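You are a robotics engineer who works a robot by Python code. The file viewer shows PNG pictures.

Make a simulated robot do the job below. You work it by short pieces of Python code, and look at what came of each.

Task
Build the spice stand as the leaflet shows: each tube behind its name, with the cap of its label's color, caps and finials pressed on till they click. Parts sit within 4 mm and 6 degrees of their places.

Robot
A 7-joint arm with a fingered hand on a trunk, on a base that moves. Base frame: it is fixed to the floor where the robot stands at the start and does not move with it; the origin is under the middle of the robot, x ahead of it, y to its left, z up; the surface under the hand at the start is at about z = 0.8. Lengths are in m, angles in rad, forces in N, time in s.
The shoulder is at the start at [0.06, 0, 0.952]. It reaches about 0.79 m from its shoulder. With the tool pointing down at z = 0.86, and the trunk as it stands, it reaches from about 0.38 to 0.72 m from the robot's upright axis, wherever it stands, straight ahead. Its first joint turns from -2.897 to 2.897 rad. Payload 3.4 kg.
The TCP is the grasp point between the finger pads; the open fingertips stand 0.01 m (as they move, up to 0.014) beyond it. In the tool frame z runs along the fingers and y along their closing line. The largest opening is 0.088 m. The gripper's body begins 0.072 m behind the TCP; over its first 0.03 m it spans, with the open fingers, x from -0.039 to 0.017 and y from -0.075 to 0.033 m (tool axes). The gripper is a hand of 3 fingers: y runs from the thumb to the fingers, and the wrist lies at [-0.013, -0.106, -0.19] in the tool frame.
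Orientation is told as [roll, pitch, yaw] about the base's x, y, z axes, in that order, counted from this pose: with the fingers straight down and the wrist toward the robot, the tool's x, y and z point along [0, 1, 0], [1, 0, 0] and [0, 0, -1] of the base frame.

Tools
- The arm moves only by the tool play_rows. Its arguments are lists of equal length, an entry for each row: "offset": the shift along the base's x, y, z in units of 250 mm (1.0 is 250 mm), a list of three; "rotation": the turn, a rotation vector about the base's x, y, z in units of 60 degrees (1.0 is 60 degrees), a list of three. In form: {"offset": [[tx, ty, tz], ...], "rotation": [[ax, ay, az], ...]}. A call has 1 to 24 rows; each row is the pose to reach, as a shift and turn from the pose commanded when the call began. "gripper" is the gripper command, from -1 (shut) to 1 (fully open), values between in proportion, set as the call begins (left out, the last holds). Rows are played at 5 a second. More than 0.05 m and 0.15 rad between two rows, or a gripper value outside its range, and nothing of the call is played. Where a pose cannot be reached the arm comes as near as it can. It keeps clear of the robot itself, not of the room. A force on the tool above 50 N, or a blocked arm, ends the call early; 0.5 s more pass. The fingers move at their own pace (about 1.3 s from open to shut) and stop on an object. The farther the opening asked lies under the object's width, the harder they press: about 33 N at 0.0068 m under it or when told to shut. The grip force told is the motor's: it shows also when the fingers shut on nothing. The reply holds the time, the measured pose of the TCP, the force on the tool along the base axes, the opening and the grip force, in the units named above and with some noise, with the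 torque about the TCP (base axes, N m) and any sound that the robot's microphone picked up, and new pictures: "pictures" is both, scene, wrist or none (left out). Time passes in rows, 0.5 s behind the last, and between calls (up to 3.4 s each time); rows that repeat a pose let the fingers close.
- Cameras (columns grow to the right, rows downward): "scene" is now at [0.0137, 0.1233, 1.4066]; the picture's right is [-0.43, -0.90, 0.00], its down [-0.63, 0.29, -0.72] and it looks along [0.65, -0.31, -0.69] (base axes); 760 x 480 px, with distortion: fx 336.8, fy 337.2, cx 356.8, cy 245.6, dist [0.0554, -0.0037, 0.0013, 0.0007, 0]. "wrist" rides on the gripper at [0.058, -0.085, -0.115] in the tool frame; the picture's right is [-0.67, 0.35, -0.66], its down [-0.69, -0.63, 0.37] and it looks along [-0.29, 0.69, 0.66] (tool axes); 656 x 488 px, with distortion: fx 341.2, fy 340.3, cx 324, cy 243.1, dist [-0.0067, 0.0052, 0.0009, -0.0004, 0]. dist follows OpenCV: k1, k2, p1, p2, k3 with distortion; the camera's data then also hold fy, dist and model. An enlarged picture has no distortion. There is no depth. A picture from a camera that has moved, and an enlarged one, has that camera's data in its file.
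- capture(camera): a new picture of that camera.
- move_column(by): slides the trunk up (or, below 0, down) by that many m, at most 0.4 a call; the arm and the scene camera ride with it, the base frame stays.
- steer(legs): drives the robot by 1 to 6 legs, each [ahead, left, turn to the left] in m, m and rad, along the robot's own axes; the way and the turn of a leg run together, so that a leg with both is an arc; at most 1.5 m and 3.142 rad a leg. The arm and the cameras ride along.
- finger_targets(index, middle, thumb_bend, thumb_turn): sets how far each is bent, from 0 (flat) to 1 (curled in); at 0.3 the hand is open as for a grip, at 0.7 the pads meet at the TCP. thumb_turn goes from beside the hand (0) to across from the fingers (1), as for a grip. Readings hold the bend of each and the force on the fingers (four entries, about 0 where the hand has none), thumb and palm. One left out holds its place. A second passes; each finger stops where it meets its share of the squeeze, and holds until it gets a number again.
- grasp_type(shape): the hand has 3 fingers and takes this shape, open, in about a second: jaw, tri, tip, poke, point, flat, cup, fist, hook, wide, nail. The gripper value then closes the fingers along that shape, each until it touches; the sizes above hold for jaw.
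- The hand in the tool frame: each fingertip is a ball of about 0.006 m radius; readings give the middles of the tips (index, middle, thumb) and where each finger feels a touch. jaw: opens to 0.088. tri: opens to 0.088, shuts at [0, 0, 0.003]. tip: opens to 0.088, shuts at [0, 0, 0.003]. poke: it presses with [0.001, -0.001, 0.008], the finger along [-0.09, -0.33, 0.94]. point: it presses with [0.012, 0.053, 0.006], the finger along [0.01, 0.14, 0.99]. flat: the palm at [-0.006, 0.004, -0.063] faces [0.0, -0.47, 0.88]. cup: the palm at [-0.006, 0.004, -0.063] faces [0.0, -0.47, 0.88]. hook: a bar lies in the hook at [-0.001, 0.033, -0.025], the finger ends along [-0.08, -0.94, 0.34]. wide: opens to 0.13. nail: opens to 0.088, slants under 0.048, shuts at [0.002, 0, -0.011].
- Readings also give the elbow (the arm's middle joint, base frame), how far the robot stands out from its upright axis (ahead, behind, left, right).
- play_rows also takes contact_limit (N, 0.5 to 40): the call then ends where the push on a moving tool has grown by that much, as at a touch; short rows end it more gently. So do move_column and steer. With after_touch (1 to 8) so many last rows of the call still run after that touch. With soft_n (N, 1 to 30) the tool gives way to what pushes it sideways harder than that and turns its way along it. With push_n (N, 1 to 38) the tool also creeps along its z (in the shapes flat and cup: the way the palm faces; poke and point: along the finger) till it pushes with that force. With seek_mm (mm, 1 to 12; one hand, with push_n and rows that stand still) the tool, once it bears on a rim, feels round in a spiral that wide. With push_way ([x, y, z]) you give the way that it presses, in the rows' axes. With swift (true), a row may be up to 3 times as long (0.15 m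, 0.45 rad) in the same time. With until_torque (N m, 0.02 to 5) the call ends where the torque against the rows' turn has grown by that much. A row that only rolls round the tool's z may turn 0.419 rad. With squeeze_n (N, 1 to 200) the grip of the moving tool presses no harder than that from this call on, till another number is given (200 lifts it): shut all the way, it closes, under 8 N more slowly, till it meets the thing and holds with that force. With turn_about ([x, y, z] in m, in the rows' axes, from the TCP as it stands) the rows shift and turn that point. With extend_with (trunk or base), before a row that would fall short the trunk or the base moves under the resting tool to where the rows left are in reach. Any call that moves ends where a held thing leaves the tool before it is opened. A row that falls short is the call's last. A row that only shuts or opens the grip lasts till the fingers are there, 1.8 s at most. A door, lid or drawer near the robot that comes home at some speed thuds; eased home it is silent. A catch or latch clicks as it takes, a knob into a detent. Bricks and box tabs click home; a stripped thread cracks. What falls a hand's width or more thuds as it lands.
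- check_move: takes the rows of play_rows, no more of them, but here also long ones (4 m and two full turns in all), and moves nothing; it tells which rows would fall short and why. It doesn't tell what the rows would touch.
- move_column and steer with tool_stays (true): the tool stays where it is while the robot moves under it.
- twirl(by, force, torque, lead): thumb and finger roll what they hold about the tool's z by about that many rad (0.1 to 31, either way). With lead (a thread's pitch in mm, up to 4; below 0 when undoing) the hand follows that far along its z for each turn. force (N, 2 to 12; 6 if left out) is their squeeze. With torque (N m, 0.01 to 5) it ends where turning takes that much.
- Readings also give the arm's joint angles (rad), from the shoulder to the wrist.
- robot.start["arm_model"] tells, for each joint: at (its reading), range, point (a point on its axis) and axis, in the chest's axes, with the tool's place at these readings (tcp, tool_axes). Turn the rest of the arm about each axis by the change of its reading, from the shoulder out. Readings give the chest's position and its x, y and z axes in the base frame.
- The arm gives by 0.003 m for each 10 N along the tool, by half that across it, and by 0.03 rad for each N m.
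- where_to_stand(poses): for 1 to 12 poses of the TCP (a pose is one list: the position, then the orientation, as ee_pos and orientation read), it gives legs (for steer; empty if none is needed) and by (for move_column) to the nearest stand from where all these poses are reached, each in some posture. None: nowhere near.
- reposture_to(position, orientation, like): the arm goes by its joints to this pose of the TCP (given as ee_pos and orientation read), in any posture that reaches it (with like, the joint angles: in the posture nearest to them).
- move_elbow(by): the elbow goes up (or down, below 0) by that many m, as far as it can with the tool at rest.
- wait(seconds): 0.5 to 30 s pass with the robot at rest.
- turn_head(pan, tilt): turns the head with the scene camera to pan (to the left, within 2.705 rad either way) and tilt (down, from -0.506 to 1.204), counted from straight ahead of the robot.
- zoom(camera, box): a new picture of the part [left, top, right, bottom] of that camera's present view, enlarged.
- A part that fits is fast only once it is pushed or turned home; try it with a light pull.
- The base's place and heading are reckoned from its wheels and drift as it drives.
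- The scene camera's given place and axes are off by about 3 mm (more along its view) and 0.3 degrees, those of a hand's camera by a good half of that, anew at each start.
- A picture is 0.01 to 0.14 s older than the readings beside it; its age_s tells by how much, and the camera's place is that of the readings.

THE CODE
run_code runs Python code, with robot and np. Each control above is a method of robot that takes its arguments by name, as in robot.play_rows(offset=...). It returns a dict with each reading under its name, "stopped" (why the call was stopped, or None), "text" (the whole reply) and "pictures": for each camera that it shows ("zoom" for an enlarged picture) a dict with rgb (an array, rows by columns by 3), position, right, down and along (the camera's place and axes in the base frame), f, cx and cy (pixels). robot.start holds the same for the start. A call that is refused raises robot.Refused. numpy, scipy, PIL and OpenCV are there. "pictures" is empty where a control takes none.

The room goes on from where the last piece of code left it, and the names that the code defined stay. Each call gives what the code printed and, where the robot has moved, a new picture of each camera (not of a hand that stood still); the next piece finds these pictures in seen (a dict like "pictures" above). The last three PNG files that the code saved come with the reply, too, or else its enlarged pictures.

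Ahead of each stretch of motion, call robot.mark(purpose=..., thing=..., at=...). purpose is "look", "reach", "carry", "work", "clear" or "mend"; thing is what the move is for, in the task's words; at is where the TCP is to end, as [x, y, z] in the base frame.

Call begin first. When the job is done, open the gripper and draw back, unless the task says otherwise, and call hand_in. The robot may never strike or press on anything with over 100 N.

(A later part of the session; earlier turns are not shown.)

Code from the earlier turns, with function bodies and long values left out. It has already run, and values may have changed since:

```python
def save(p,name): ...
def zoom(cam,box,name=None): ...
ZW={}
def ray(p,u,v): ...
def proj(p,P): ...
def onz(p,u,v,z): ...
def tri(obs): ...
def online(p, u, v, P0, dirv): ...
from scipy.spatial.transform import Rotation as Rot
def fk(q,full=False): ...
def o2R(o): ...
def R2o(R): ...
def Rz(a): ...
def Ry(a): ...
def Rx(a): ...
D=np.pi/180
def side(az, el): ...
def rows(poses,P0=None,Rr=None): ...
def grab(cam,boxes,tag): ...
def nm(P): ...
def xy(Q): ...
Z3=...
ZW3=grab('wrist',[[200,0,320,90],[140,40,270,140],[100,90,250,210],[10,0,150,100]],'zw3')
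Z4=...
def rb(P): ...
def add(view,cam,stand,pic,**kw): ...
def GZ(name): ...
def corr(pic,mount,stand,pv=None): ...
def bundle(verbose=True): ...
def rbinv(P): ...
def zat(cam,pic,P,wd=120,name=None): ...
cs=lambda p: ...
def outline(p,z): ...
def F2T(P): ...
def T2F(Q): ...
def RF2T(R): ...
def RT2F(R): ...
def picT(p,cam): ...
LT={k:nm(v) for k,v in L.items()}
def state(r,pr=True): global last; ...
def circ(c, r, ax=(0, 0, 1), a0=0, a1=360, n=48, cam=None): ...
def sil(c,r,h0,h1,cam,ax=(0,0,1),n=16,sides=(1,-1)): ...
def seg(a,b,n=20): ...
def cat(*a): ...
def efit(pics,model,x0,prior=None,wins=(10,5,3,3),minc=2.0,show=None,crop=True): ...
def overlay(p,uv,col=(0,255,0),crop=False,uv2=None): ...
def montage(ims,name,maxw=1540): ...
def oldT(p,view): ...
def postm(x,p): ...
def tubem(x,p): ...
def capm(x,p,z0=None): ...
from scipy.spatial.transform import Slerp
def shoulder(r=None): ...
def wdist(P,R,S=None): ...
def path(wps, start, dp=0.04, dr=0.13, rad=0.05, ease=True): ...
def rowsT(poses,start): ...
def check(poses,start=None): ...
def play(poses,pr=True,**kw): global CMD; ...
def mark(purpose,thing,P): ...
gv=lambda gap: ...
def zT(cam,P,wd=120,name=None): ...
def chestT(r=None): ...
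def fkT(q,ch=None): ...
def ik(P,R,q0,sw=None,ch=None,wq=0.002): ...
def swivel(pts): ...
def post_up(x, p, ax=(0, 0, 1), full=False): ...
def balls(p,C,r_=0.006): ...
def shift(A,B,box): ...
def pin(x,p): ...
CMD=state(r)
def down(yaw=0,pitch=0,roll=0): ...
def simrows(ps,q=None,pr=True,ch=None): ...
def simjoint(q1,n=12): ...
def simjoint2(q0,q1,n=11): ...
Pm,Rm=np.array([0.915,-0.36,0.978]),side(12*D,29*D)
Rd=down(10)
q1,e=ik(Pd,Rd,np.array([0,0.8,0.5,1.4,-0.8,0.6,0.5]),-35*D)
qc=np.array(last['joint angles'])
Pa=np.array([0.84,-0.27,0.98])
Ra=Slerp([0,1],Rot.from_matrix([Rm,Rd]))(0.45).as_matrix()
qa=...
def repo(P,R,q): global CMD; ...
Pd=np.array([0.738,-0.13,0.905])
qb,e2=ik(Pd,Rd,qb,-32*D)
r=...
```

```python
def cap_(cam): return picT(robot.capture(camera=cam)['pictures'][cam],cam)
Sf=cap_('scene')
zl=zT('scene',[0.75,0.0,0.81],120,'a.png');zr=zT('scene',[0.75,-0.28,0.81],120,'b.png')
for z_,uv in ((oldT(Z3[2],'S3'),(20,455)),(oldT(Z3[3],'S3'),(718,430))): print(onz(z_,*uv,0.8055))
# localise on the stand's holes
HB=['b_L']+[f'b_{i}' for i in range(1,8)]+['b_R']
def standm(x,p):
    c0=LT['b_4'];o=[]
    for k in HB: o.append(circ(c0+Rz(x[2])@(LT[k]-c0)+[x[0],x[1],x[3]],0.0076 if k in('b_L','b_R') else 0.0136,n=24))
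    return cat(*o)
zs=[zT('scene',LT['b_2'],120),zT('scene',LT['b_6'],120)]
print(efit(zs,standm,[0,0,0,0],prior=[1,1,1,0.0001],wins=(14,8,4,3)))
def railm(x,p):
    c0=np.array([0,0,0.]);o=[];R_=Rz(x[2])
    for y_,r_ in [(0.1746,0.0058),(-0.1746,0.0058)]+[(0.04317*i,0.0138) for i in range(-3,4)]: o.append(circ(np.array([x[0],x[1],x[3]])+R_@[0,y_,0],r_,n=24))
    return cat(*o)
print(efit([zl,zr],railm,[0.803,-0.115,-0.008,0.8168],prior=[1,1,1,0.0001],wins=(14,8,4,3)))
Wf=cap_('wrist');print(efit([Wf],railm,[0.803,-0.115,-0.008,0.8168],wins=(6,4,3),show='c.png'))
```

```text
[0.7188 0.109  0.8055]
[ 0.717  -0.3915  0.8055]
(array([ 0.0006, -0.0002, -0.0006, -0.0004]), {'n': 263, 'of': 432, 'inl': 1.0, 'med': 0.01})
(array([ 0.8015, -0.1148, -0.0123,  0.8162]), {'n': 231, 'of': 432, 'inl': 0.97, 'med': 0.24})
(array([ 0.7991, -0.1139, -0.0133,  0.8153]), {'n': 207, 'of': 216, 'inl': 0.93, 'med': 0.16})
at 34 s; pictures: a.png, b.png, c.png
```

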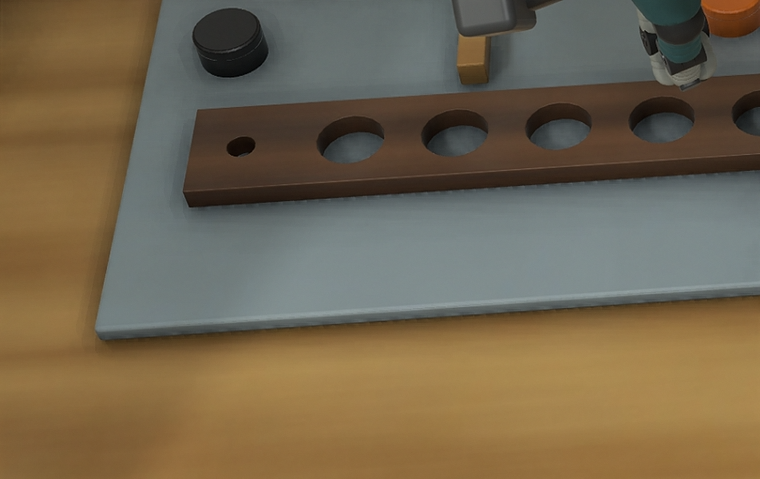

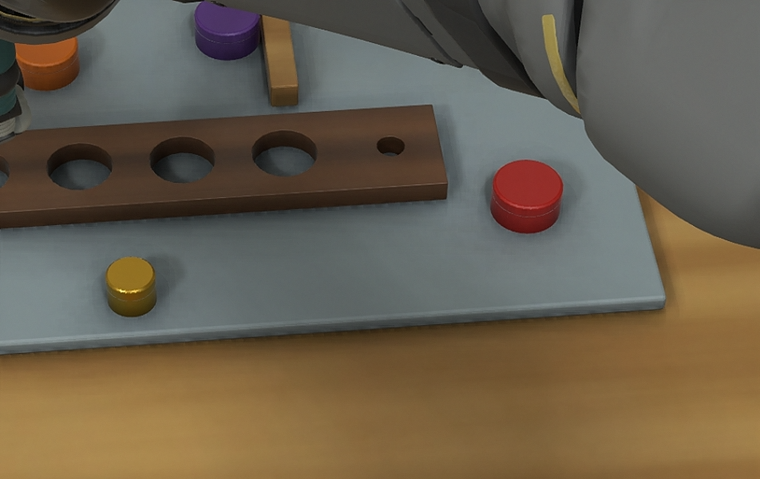

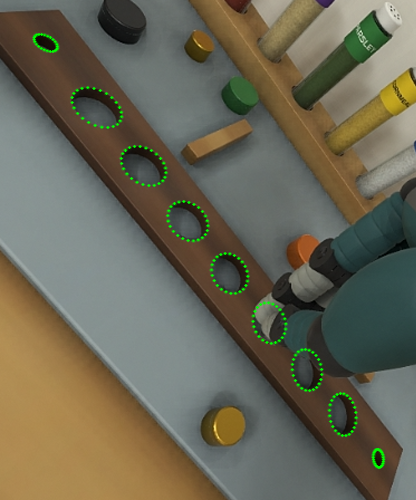

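```python
mark('reach','parts tray',[0.737,-0.10,0.816])
r=play(path([(np.array([0.737,-0.10,0.85]),Rd),(np.array([0.737,-0.10,0.824]),Rd)],CMD,dp=0.025))
r=play(path([(np.array([0.737,-0.10,0.810]),Rd)],CMD,dp=0.003,ease=False),contact_limit=4)
mark('work','parts tray',CMD[0]+[-0.03,0,0])
r=play([CMD]*4+path([(CMD[0]+[-0.03,0,0],CMD[1])],CMD,dp=0.005),push_n=14,push_way=[0,0,-1])
print(r['text'])
zl=zT('scene',[0.75,0.0,0.81],120,'a.png');zr=zT('scene',[0.75,-0.28,0.81],120,'b.png')
```

```text
t 35.7 TCP [ 0.7364 -0.1002  0.8235] rpy [0.1 0.2 9.8] F [-0.6, 0.3, 0.4] M [0.02, -0.02, -0.01] gap 0.0 grip 20.1 stopped None
  q [0.047, 0.901, 0.684, 1.405, -1.241, 0.586, 1.033] elbow [ 0.414 -0.309  1.146] chest [ 0.1329 -0.3211  1.0038] hd -0.13
   {"joints allow a turn about the tool's z of": [1.222, -1.396]}
  off cmd mm [-0.6 -0.2 -0.5] deg [ 0.02  0.24 -0.18]
t 37.1 TCP [ 0.7377 -0.0994  0.8181] rpy [0.1 0.2 9.8] F [-0.7, 0.1, 1.9] M [-0.01, -0.02, -0.01] gap 0.0 grip 19.3 stopped stopped in row 5: the force on the tool changed by as much as was asked; the commanded pose now lies on the row's line, as far along as the tool got
  q [0.035, 0.913, 0.668, 1.4, -1.251, 0.576, 1.045] elbow [ 0.418 -0.311  1.141] chest [ 0.1328 -0.3211  1.0037] hd -0.13
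   {"joints allow a turn about the tool's z of": [1.222, -1.396], 'stopped in row 5': "the force on the tool changed by as much as was asked; the commanded pose now lies on the row's line, as far along as the tool got"}
  off cmd mm [0. 0. 0.] deg [0. 0. 0.]
t 40.2 TCP [ 0.7062 -0.0984  0.8138] rpy [-0.1 -0.2  9.8] F [0.8, 0.5, 11.7] M [-0.16, -0.04, -0.01] gap 0.0 grip 19.8 stopped None
  q [0.016, 0.81, 0.614, 1.566, -1.316, 0.515, 1.204] elbow [ 0.401 -0.306  1.164] chest [ 0.1315 -0.3215  1.0036] hd -0.13
   {"joints allow a turn about the tool's z of": [1.396, -1.571]}
  off cmd mm [0. 0. 0.] deg [0. 0. 0.]
t: 40.2
ee_pos: [0.7146, -0.0261, 0.8138]
orientation: [-0.001, -0.003, 0.274]
force: [0.8, 0.5, 11.7]
moment: [-0.16, -0.04, -0.01]
finger_gap: 0.0
finger_force: 19.8
shape: jaw
bend: [0.72, 0.72, 0.73, 1.0]
finger forces: [0.1, 0.1, 0.0, 0.0, 0.0, 0.1]
fingertips: [[0.0049, -0.0017, 0.0023], [-0.0086, -0.0003, 0.0018], [-0.0016, 0.0013, -0.0007]]
joint angles: [0.016, 0.81, 0.614, 1.566, -1.316, 0.515, 1.204]
elbow: [0.4323, -0.2643, 1.1643]
joints allow a turn about the tool's z of: [1.396, -1.571]
trunk travel left (down, up): [-0.476, 0.114]
robot x, y, heading: [0.1684, -0.31, 0.104]
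stands out: [0.612, 0.256, 0.282, 0.27]
chest position: [0.1658, -0.3069, 1.0036]
chest axes: [[0.995, 0.1003, 0.0009], [-0.1003, 0.995, -0.0004], [-0.0009, 0.0003, 1.0]]
head pan, tilt: [-0.099, 0.899]
at 40 s; pictures: scene, wrist, a.png, b.png
```

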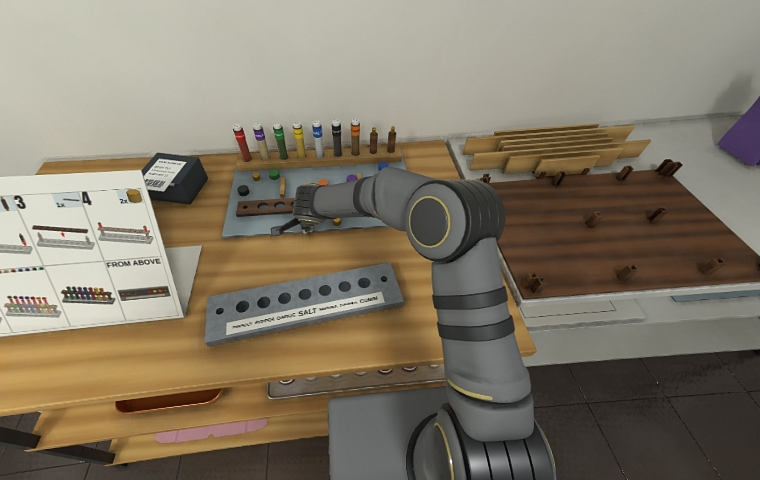

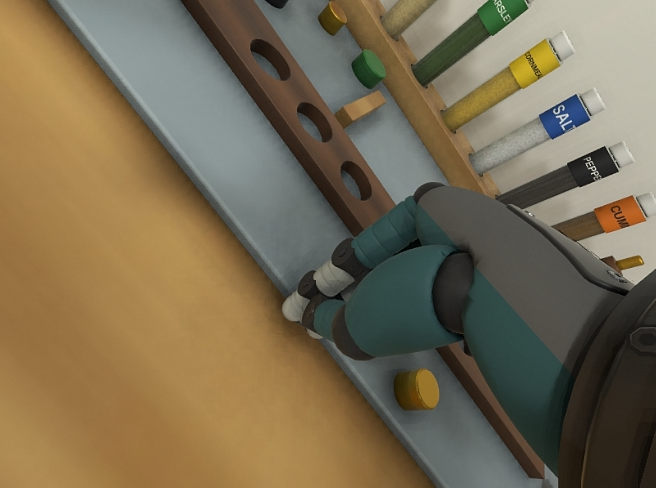

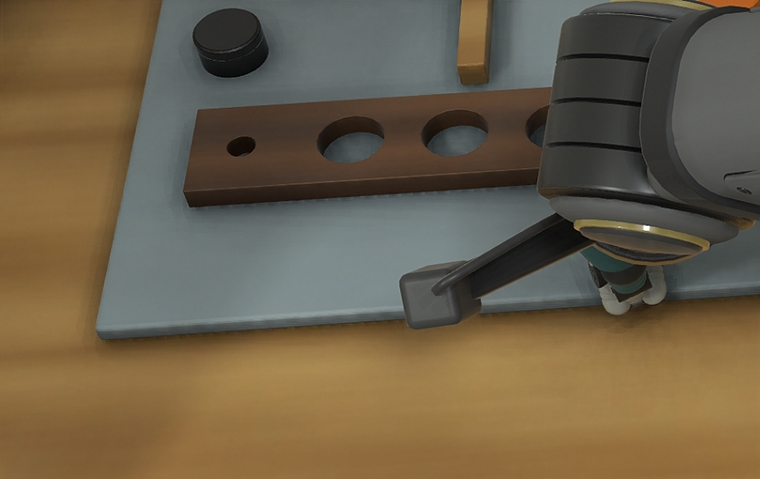

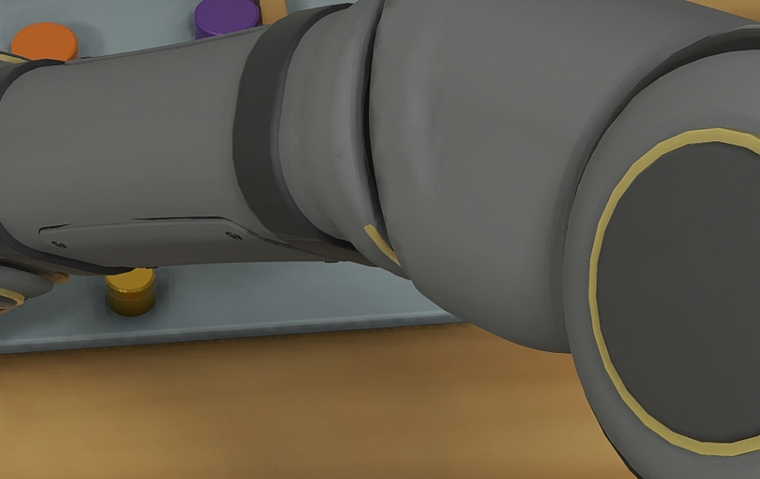

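```python
# ribs, measured in the earlier pictures
ribR=[tri([(oldT(Z3[3],'S3'),*a),(oldT(ZW3[1],'W3'),*b),(oldT(Z4[3],'S4'),*c_)]) for a,b,c_ in (((294,121),(247,77),(639,106)),((319,119.5),(277,107),(674,128)))]
ribL=[tri([(oldT(Z3[2],'S3'),*a),(oldT(ZW[2],'W0'),*b),(oldT(Z4[2],'S4'),*c_)]) for a,b,c_ in (((397,88),(541,191),(607,327)),((423,87),(561,211),(633,346)))]
print(ribR,ribL)
Rh=down(3,18)
Ph=np.array([0.885,-0.25,0.89])
mark('mend','parts tray',Ph)
r=play(path([(CMD[0]+[0,0,0.06],CMD[1]),(Ph,Rh)],CMD,rad=0.04),gripper=0.2)
r=robot.grasp_type(shape='hook');state(r);print(r['fingertips'],r['bend'])
tips=CMD[0]+np.array(r['fingertips'])@CMD[1].T;print(tips)
zT('scene',CMD[0],160,'a.png');
```

```text
[(array([ 0.9119, -0.2431,  0.8185]), array([0.0831, 0.2009, 0.1178])), (array([ 0.9132, -0.2542,  0.8178]), array([0.364 , 0.3919, 0.0357]))] [(array([ 0.9086, -0.0291,  0.8213]), array([0.3292, 0.2265, 0.1221])), (array([ 0.9068, -0.0401,  0.8224]), array([0.053 , 0.1923, 0.2092]))]
t 42.5 TCP [ 0.8874 -0.2524  0.8852] rpy [ -0.2 -17.7   3.3] F [-1.3, 0.6, -0.1] M [0.01, -0.02, 0.0] gap 0.0525 grip 0.2 stopped None
  q [0.22, 1.082, 0.66, 0.962, -1.229, 0.394, 0.747] elbow [ 0.434 -0.355  1.104] chest [ 0.1319 -0.3211  1.0029] hd -0.13
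   {"joints allow a turn about the tool's z of": [0.873, -0.175]}
  off cmd mm [ 2.4 -2.4 -4.8] deg [-0.18  0.29  0.29]
t 44.1 TCP [ 0.8874 -0.2522  0.8852] rpy [ -0.2 -17.8   3.3] F [-0.4, -0.3, 0.4] M [0.03, 0.03, -0.01] gap 0.0401 grip 0.0 stopped None
  q [0.218, 1.08, 0.656, 0.963, -1.23, 0.393, 0.752] elbow [ 0.433 -0.356  1.1  ] chest [ 0.1319 -0.3211  1.0029] hd -0.13
[[0.007, 0.0285, -0.0136], [-0.0087, 0.0337, -0.0055], [0.0407, 0.0421, -0.0358]] [0.57, 0.48, 0.75, 0.14]
[[ 0.9075 -0.2418  0.9117]
 [ 0.9158 -0.2571  0.9056]
 [ 0.9118 -0.2078  0.9371]]
at 44 s; pictures: scene, wrist, a.png
```

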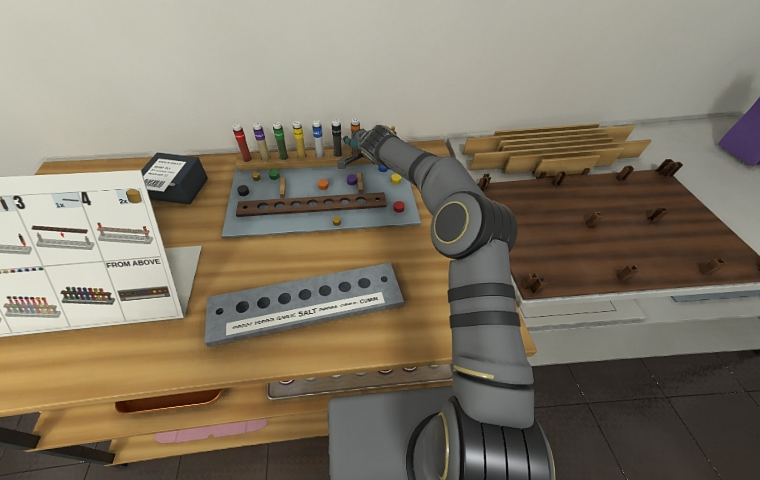

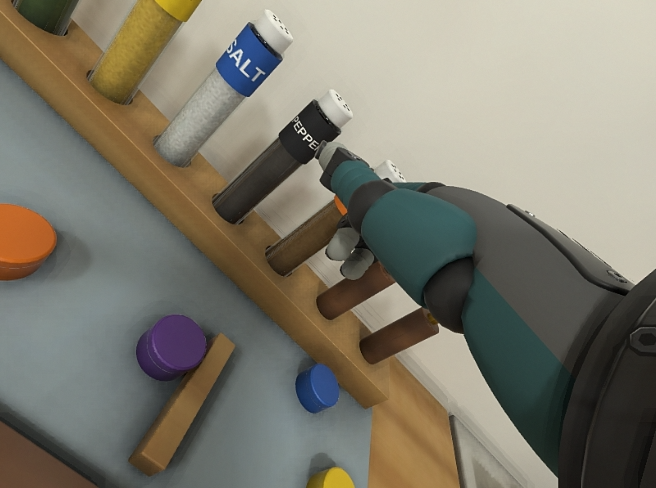

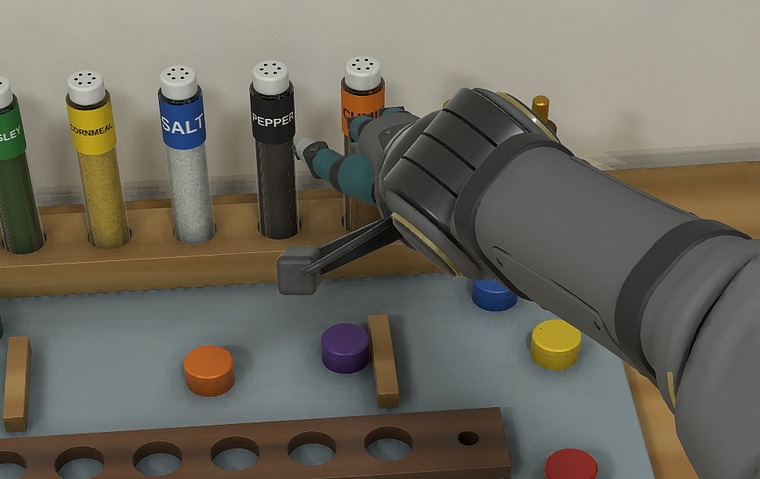

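```python
def sync():
    global CMD
    CMD=state(last,False)
sync()
Wf=cap_('wrist');a_=onz(Wf,220.5,333,0.8185);b_=onz(Wf,235,343,0.8185);print(a_,b_)
e_=(a_+b_)/2;mid=np.array(last['fingertips'][1])
Pt=np.array([e_[0]+0.0105,e_[1],0.8145])-CMD[1]@mid;print(Pt,wdist(Pt,CMD[1]))
ps=path([(Pt+[0,0,0.02],CMD[1]),(Pt,CMD[1])],CMD,dp=0.02);t=check(ps)
if 'every' in t:
    mark('reach','parts tray',Pt);r=play(ps);print(state(r,False)[0]+CMD[1]@mid)
    zT('wrist',e_,250,'a.png')
```

```text
[ 0.9076 -0.2438  0.8185] [ 0.9091 -0.2544  0.8185]
[ 0.888  -0.2422  0.7989] 0.5436757601662379
check: every row is in reach
t 45.9 TCP [ 0.8865 -0.2418  0.7984] rpy [ -0.2 -17.8   3.3] F [0.5, -0.5, 0.0] M [0.01, -0.03, -0.01] gap 0.0401 grip 0.0 stopped None
  q [0.08, 1.201, 0.396, 0.935, -1.386, 0.223, 1.079] elbow [ 0.448 -0.326  1.067] chest [ 0.1319 -0.3211  1.0029] hd -0.13
   {"joints allow a turn about the tool's z of": [0.698, 0.0]}
  off cmd mm [-1.5  0.4 -0.5] deg [ 0.  0. -0.]
[ 0.9173 -0.2488  0.814 ]
at 46 s; pictures: scene, wrist, a.png
```

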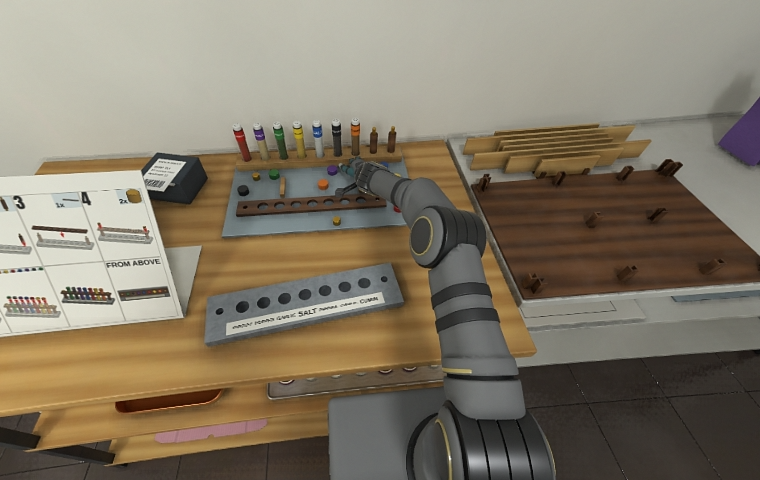

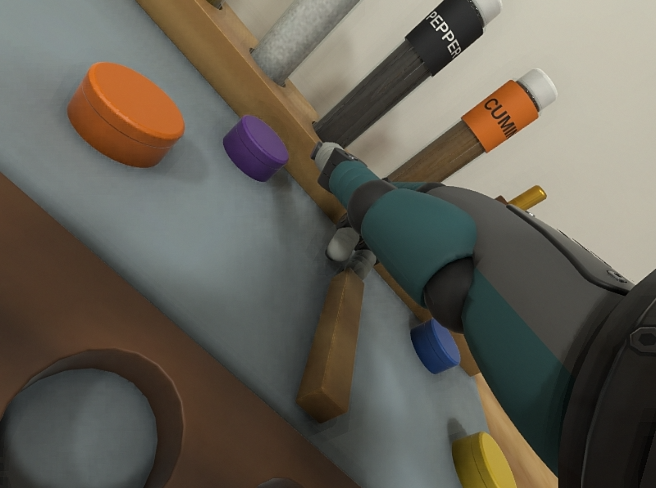

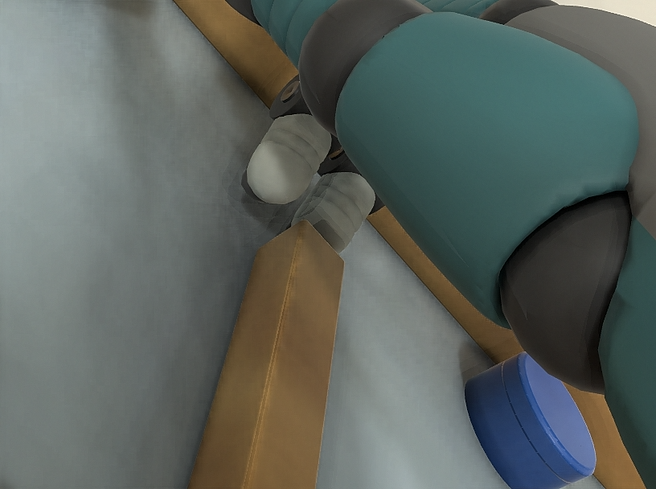

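```python
Wf=cap_('wrist');pc=onz(Wf,262,140,0.822);print(pc)
za=zT('wrist',pc-[0,0,0.007],140,'a.png');zb=zT('scene',pc,100,'b.png')
def capfit(pics,c,r_=0.0143,h=0.0152,z0=0.807,show=None,zp=0.0005,wins=(14,8,4,3)):
    return efit(pics,lambda x,p:capm([x[0],x[1],x[2],x[2]+h,r_],p),[c[0],c[1],z0],prior=[1,1,zp],wins=wins,show=show)
print(capfit([za,zb],pc,show='c.png'))
```

```text
[ 0.9249 -0.1723  0.822 ]
(array([ 0.9305, -0.1748,  0.8079]), {'n': 87, 'of': 100, 'inl': 0.79, 'med': 0.43})
at 46 s; pictures: a.png, b.png, c.png
```

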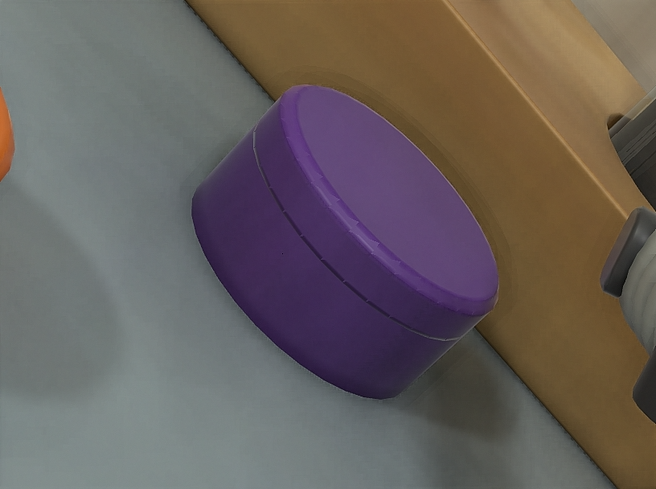

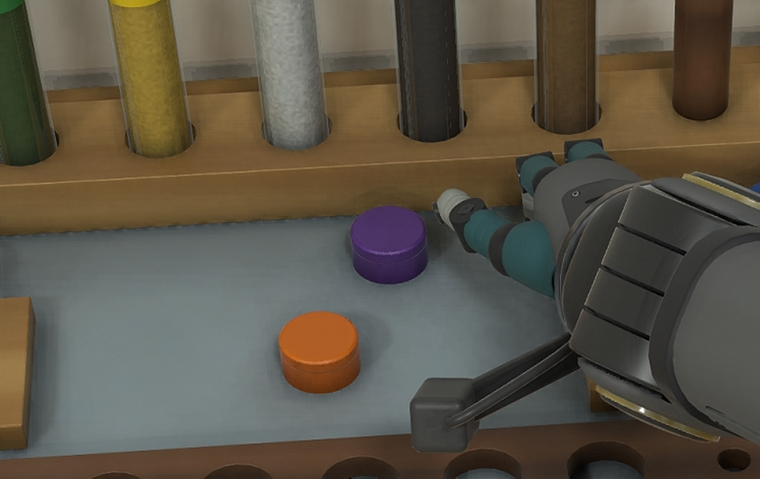

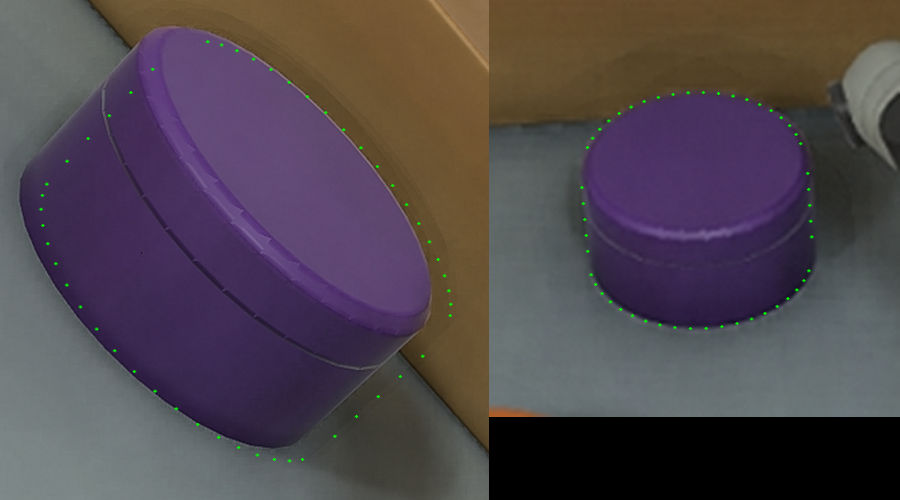

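```python
Pe=CMD[0]+[-0.056,0,0.0005]
mark('work','parts tray',Pe)
r=play(path([(Pe,CMD[1])],CMD,dp=0.005),contact_limit=24);print(r['finger forces'],r['fingertips'])
```

```text
t 49.1 TCP [ 0.8322 -0.243   0.7978] rpy [ -0.2 -17.6   3.2] F [5.2, -0.5, -0.6] M [-0.01, 0.07, 0.0] gap 0.0401 grip 0.2 stopped None
  q [0.175, 0.991, 0.442, 1.368, -2.189, 0.278, 1.911] elbow [ 0.424 -0.349  1.118] chest [ 0.1333 -0.3219  1.0021] hd -0.13
   {'touch': [None, [-0.0059, 0.0309, -0.0034], None], "joints allow a turn about the tool's z of": [1.396, -1.222]}
  off cmd mm [ 0.2 -0.8 -1.6] deg [-0.06  0.17 -0.07]
[0.0, 5.8, 0.1, 0.0, 0.1, 0.0] [[0.0071, 0.0278, -0.0134], [-0.009, 0.0327, -0.0072], [0.0422, 0.0413, -0.0346]]
at 49 s; pictures: scene, wrist
```

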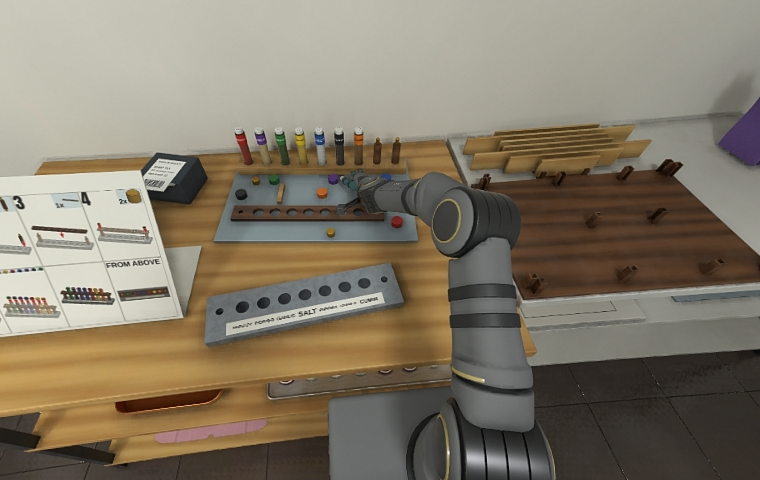

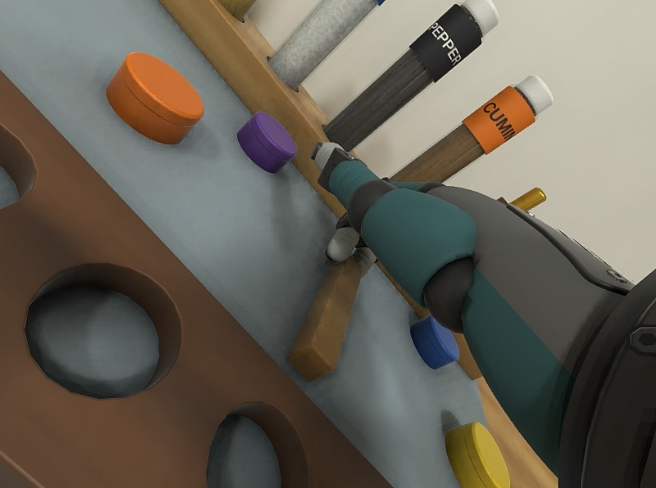

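```python
Sf=cap_('scene')
zl=zT('scene',[0.76,0.02,0.81],120,'a.png');zr=zT('scene',[0.70,-0.30,0.81],120,'b.png')
print(onz(Sf,214.5,240.5,0.805),onz(Sf,417.5,240,0.805),onz(Sf,232,216,0.8168))
x,inf=efit([zl,zr],railm,[0.76,-0.118,-0.07,0.8166],prior=[1,1,1,0.0001],wins=(25,14,8,4,3),show='c.png');print(x,inf)
print('leaflet foot',onz(Sf,202,246,0.803),onz(Sf,185,317,0.803),'box',onz(Sf,208,186,0.80),onz(Sf,190,203,0.80))
```

```text
[0.7069 0.1255 0.805 ] [ 0.6571 -0.3692  0.805 ] [0.7742 0.0889 0.8168]
[ 0.7538 -0.1232 -0.0616  0.8166] {'n': 118, 'of': 432, 'inl': 0.53, 'med': 0.83}
leaflet foot [0.6942 0.1533 0.803 ] [0.5069 0.1533 0.803 ] box [0.9148 0.1763 0.8   ] [0.8504 0.2125 0.8   ]
at 49 s; pictures: a.png, b.png, c.png
```

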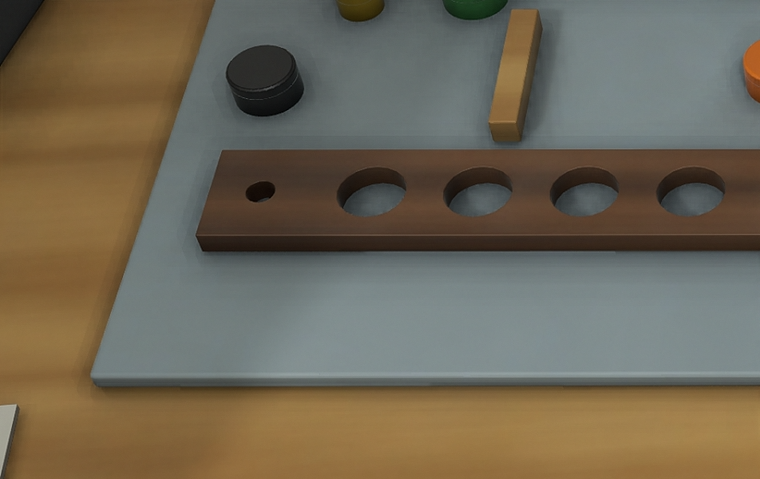

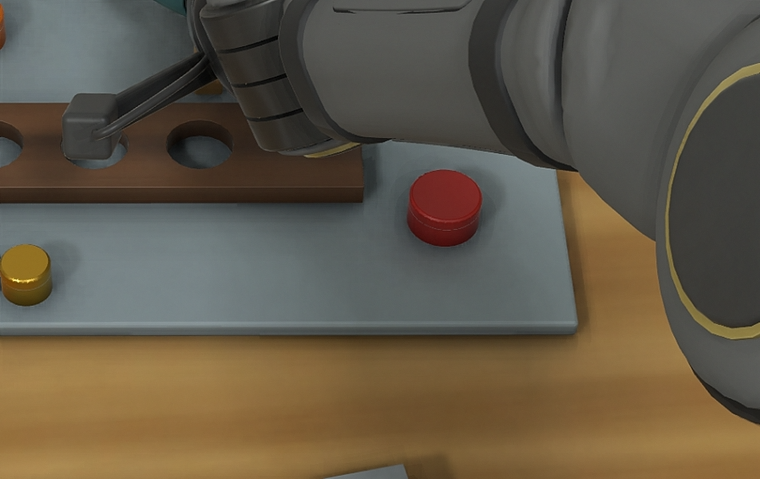

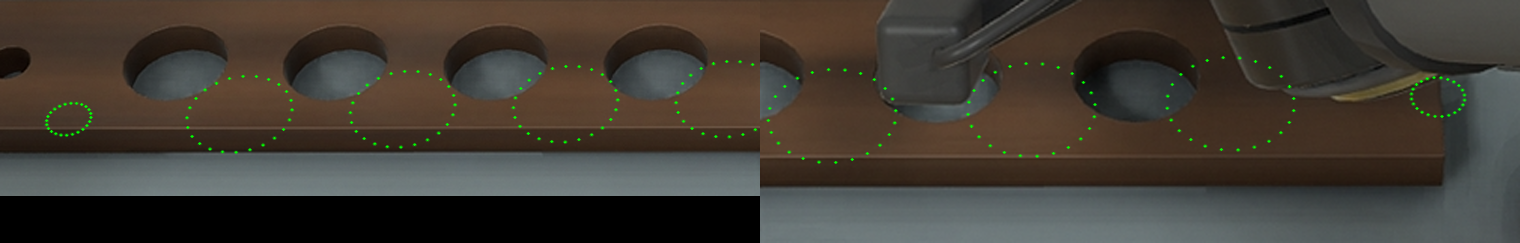

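```python
eL=onz(zl,526,10,0.821);print(eL)
Rh2=down(16,18)
Ph=np.array([eL[0]+0.012,eL[1],0.87])-Rh2@np.array([0.005,0.053,0.001])
ps=path([(CMD[0]+[0.004,0,0.045],CMD[1]),(Ph,Rh2)],CMD,rad=0.025,dp=0.03)
o=simrows(ps+path([(Ph-[0,0,0.055],Rh2)],(Ph,Rh2)),pr=False);print(o[-1].round(2),wdist(Ph-[0,0,0.055],Rh2))
simrows(path([(Ph-[0.12,0,0.055],down(16,10))],(Ph-[0,0,0.055],Rh2),dp=0.025),o[-1])
mark('reach','parts tray',Ph-[0,0,0.055])
r=play(ps)
r=robot.finger_targets(index=0.25,middle=0.6);state(r);print(r['fingertips'],r['bend']);print(state(r,False)[0]+np.array(r['fingertips'])@CMD[1].T)
zT('wrist',eL+[0,0,0.02],300,'a.png');zT('scene',eL+[0,0,0.02],100,'b.png');
```

```text
[ 0.8809 -0.0351  0.821 ]
[-0.17  1.26  0.52  0.86 -1.5   0.33  1.11] 0.5478459320430238
[ 0.835 -0.054  0.8  ] [-0.17  1.2   0.49  0.95 -1.55  0.32  1.21] elb [ 0.441 -0.263  1.067] sw -26 err 0.0
[ 0.813 -0.054  0.8  ] [-0.17  1.11  0.46  1.1  -1.63  0.32  1.36] elb [ 0.435 -0.266  1.089] sw -24 err 0.0001
[ 0.791 -0.054  0.8  ] [-0.17  1.04  0.45  1.23 -1.7   0.33  1.47] elb [ 0.429 -0.268  1.107] sw -22 err 0.0
[ 0.769 -0.054  0.8  ] [-0.16  0.98  0.46  1.34 -1.74  0.35  1.54] elb [ 0.422 -0.271  1.123] sw -21 err 0.0
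[ 0.746 -0.054  0.8  ] [-0.15  0.92  0.46  1.45 -1.76  0.37  1.6 ] elb [ 0.414 -0.273  1.136] sw -21 err 0.0
[ 0.732 -0.054  0.8  ] [-0.15  0.88  0.47  1.51 -1.77  0.38  1.63] elb [ 0.409 -0.274  1.144] sw -21 err 0.0
[ 0.726 -0.054  0.8  ] [-0.15  0.86  0.48  1.53 -1.78  0.38  1.65] elb [ 0.407 -0.275  1.148] sw -20 err 0.0
t 51.8 TCP [ 0.8445 -0.0525  0.8537] rpy [  0.2 -18.2  15.9] F [-0.1, -0.8, 0.1] M [0.01, -0.01, 0.0] gap 0.0401 grip 0.0 stopped None
  q [-0.169, 1.134, 0.51, 0.906, -1.285, 0.363, 0.941] elbow [ 0.434 -0.266  1.087] chest [ 0.132  -0.3215  1.0033] hd -0.13
   {"joints allow a turn about the tool's z of": [0.698, -0.175]}
  off cmd mm [-1.1  1.4 -0.9] deg [ 0.25 -0.1  -0.04]
t 54.0 TCP [ 0.8439 -0.0528  0.8538] rpy [  0.1 -18.   15.9] F [0.0, 0.0, -0.6] M [-0.02, 0.04, 0.01] gap 0.037 grip 0.0 stopped None
  q [-0.171, 1.138, 0.513, 0.899, -1.281, 0.367, 0.935] elbow [ 0.435 -0.265  1.086] chest [ 0.132  -0.3214  1.0033] hd -0.13
   {'mean force': [0.21, -0.09, -0.04]}
[[0.0047, 0.0343, 0.0007], [-0.0097, 0.0165, 0.003], [0.0422, 0.0413, -0.0346]] [0.46, 0.6, 0.34, 0.23]
[[ 0.8741 -0.0392  0.8637]
 [ 0.8625 -0.0575  0.856 ]
 [ 0.8597 -0.0043  0.8995]]
at 54 s; pictures: scene, wrist, a.png, b.png
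```

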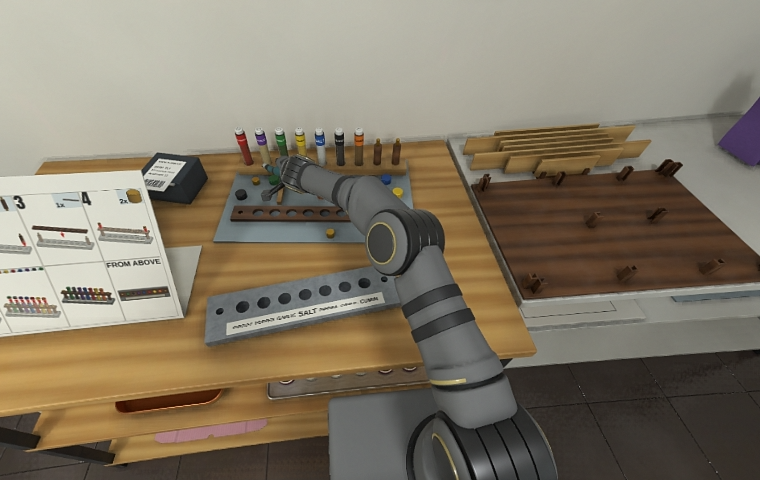

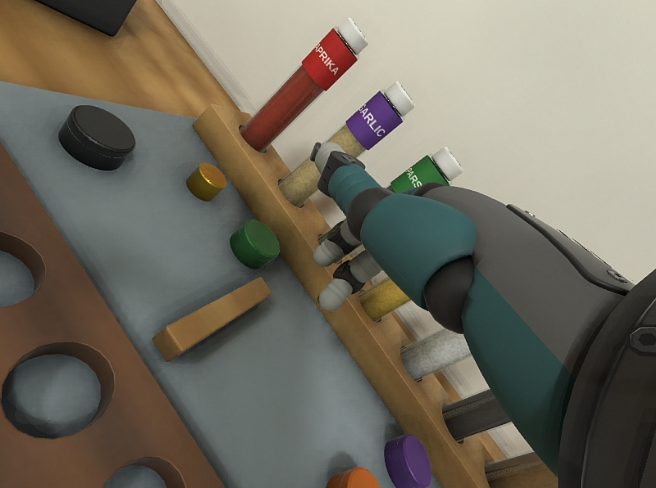

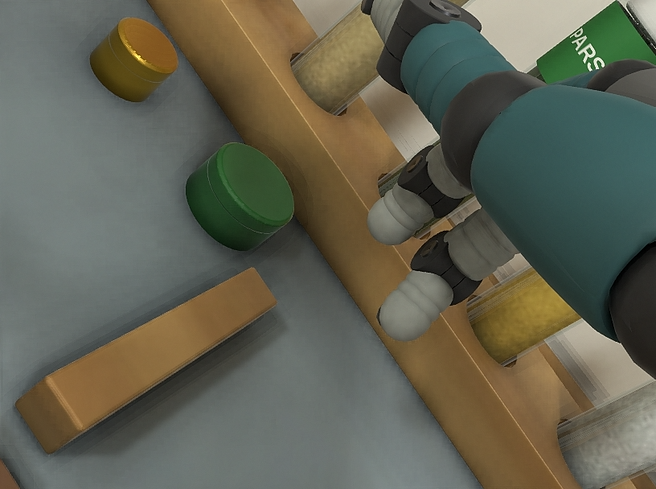

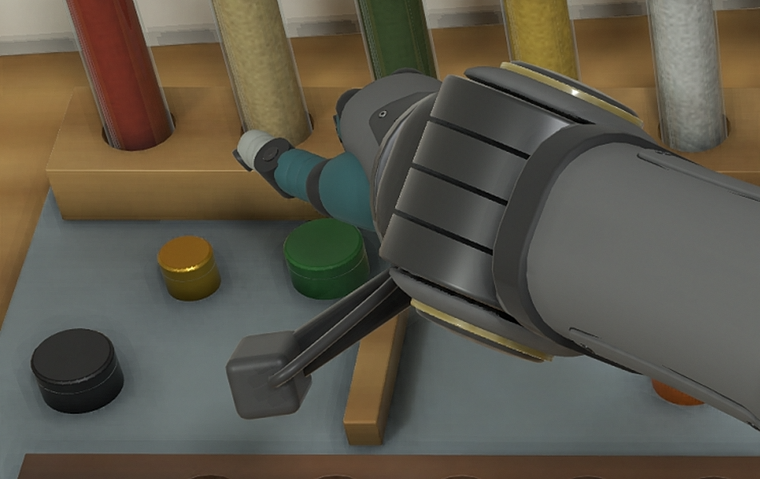

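```python
def tipsnow():
    t=robot.check_move(offset=[[0,0,0]],rotation=[[0,0,0]])
    k=[k for k in t if k.startswith('fingertips')][0];return np.array([F2T(p) for p in t[k]])
print(tipsnow())
zT('wrist',eL+[0,0,0.02],300,'a.png');
```

```text
[[ 0.8744 -0.0402  0.864 ]
 [ 0.8635 -0.0582  0.857 ]
 [ 0.8599 -0.0056  0.9   ]]
at 54 s; pictures: scene, wrist, a.png
```

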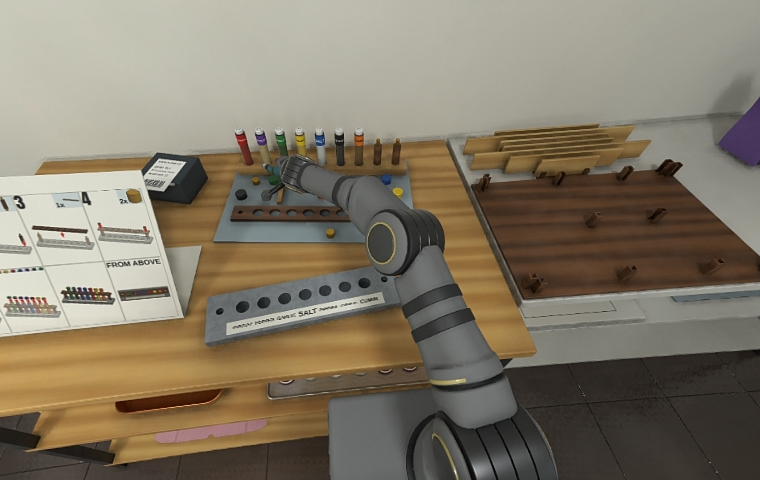

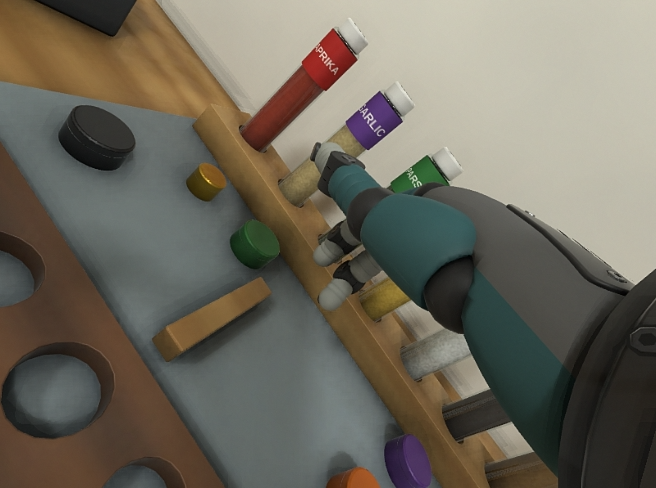

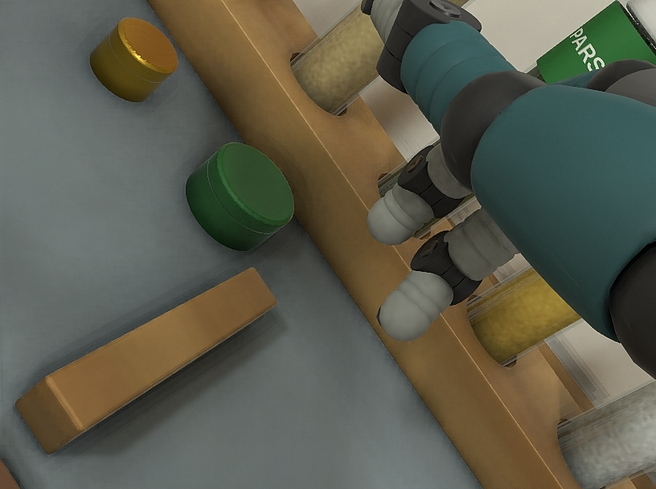

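```python
r=robot.finger_targets(middle=0.36);state(r,False);sync();print(r['fingertips'],r['bend'],r['finger forces'])
za=zT('wrist',eL+[0,0,0.02],300)
a_=onz(za,254,267,0.821);b_=onz(za,277,303,0.821);e_=(a_+b_)/2;print(a_,b_);print(capfit([za],onz(za,256,185,0.822),zp=1e-4))
idx=np.array(r['fingertips'][0])
Pt=np.array([e_[0]+0.010,e_[1]-0.002,0.815])-CMD[1]@idx;print(Pt,wdist(Pt,CMD[1]),Pt+np.array(r['fingertips'])@CMD[1].T)
ps=path([(Pt+[0,0,0.03],CMD[1])],CMD,dp=0.015)+path([(Pt,CMD[1])],(Pt+[0,0,0.03],CMD[1]),dp=0.007);t=check(ps)
if 'every' in t:
    r=play(ps);print(state(r,False)[0]+np.array(r['fingertips'])@CMD[1].T)
    zT('wrist',e_,250,'a.png')
```

```text
[[0.0058, 0.055, 0.0008], [-0.0087, 0.0425, 0.0038], [0.0413, 0.0411, -0.0348]] [0.27, 0.36, 0.35, 0.21] [0.0, 0.0, 0.0, 0.0, 0.1, 0.0]
[ 0.8779 -0.0277  0.821 ] [ 0.8762 -0.0386  0.821 ]
(array([ 0.904 , -0.0093,  0.807 ]), {'n': 50, 'of': 50, 'inl': 0.96, 'med': 0.22})
[ 0.8381 -0.0551  0.7987] 0.5417110199809326 [[ 0.8871 -0.0352  0.815 ]
 [ 0.8805 -0.0521  0.8082]
 [ 0.854  -0.0077  0.8446]]
check: every row is in reach
t 58.1 TCP [ 0.8391 -0.0556  0.8026] rpy [  0.1 -18.6  15.9] F [-2.3, -1.8, 6.7] M [0.06, -0.27, -0.03] gap 0.0364 grip 2.9 stopped None
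  q [-0.232, 1.194, 0.354, 0.934, -1.487, 0.255, 1.258] elbow [ 0.437 -0.253  1.072] chest [ 0.1324 -0.3214  1.0047] hd -0.13
   {'touch': [None, [-0.0081, 0.0448, 0.0101], None], "joints allow a turn about the tool's z of": [0.698, 0.0]}
  off cmd mm [ 1.  -0.5  3.9] deg [ 0.1  -0.57 -0.02]
[[ 0.8904 -0.0349  0.823 ]
 [ 0.8827 -0.0529  0.8135]
 [ 0.855  -0.0082  0.8485]]
at 58 s; pictures: scene, wrist, a.png
```

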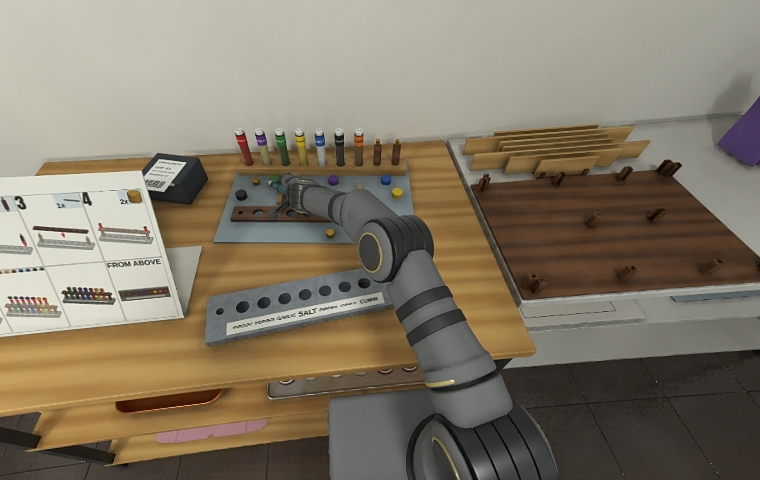

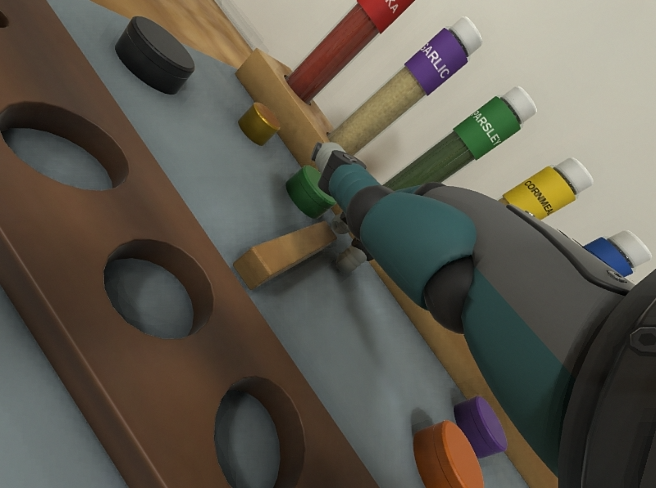

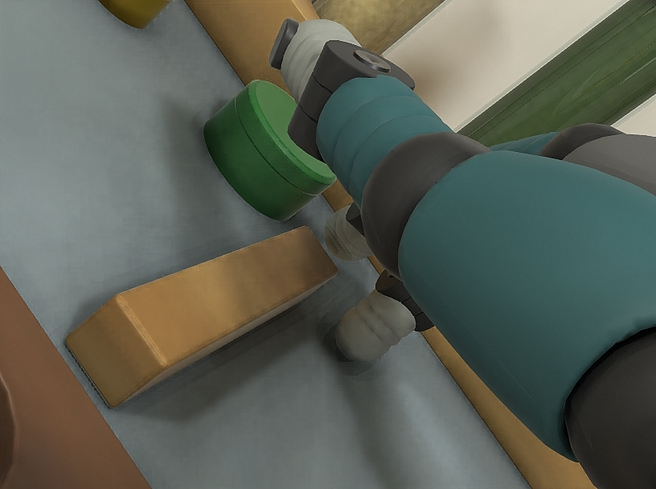

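```python
r=robot.finger_targets(middle=0.17);P,R=state(r);tp=P+np.array(r['fingertips'])@R.T;print(r['bend'],tp)
print(tipsnow())
zT('wrist',e_,250,'a.png');
```

```text
t 59.6 TCP [ 0.8391 -0.055   0.7986] rpy [  0.1 -18.1  15.8] F [0.3, 0.2, 1.3] M [0.03, 0.01, 0.0] gap 0.0366 grip 0.2 stopped None
  q [-0.227, 1.199, 0.367, 0.934, -1.473, 0.26, 1.234] elbow [ 0.439 -0.251  1.071] chest [ 0.1324 -0.3207  1.0044] hd -0.13
   {'mean force': [0.12, -0.21, 1.93]}
[0.22, 0.18, 0.35, 0.21] [[ 0.8904 -0.0344  0.8191]
 [ 0.9033 -0.0455  0.8216]
 [ 0.8551 -0.0076  0.8445]]
[[ 0.8891 -0.0347  0.819 ]
 [ 0.9028 -0.0472  0.822 ]
 [ 0.8545 -0.009   0.845 ]]
at 60 s; pictures: scene, wrist, a.png
```

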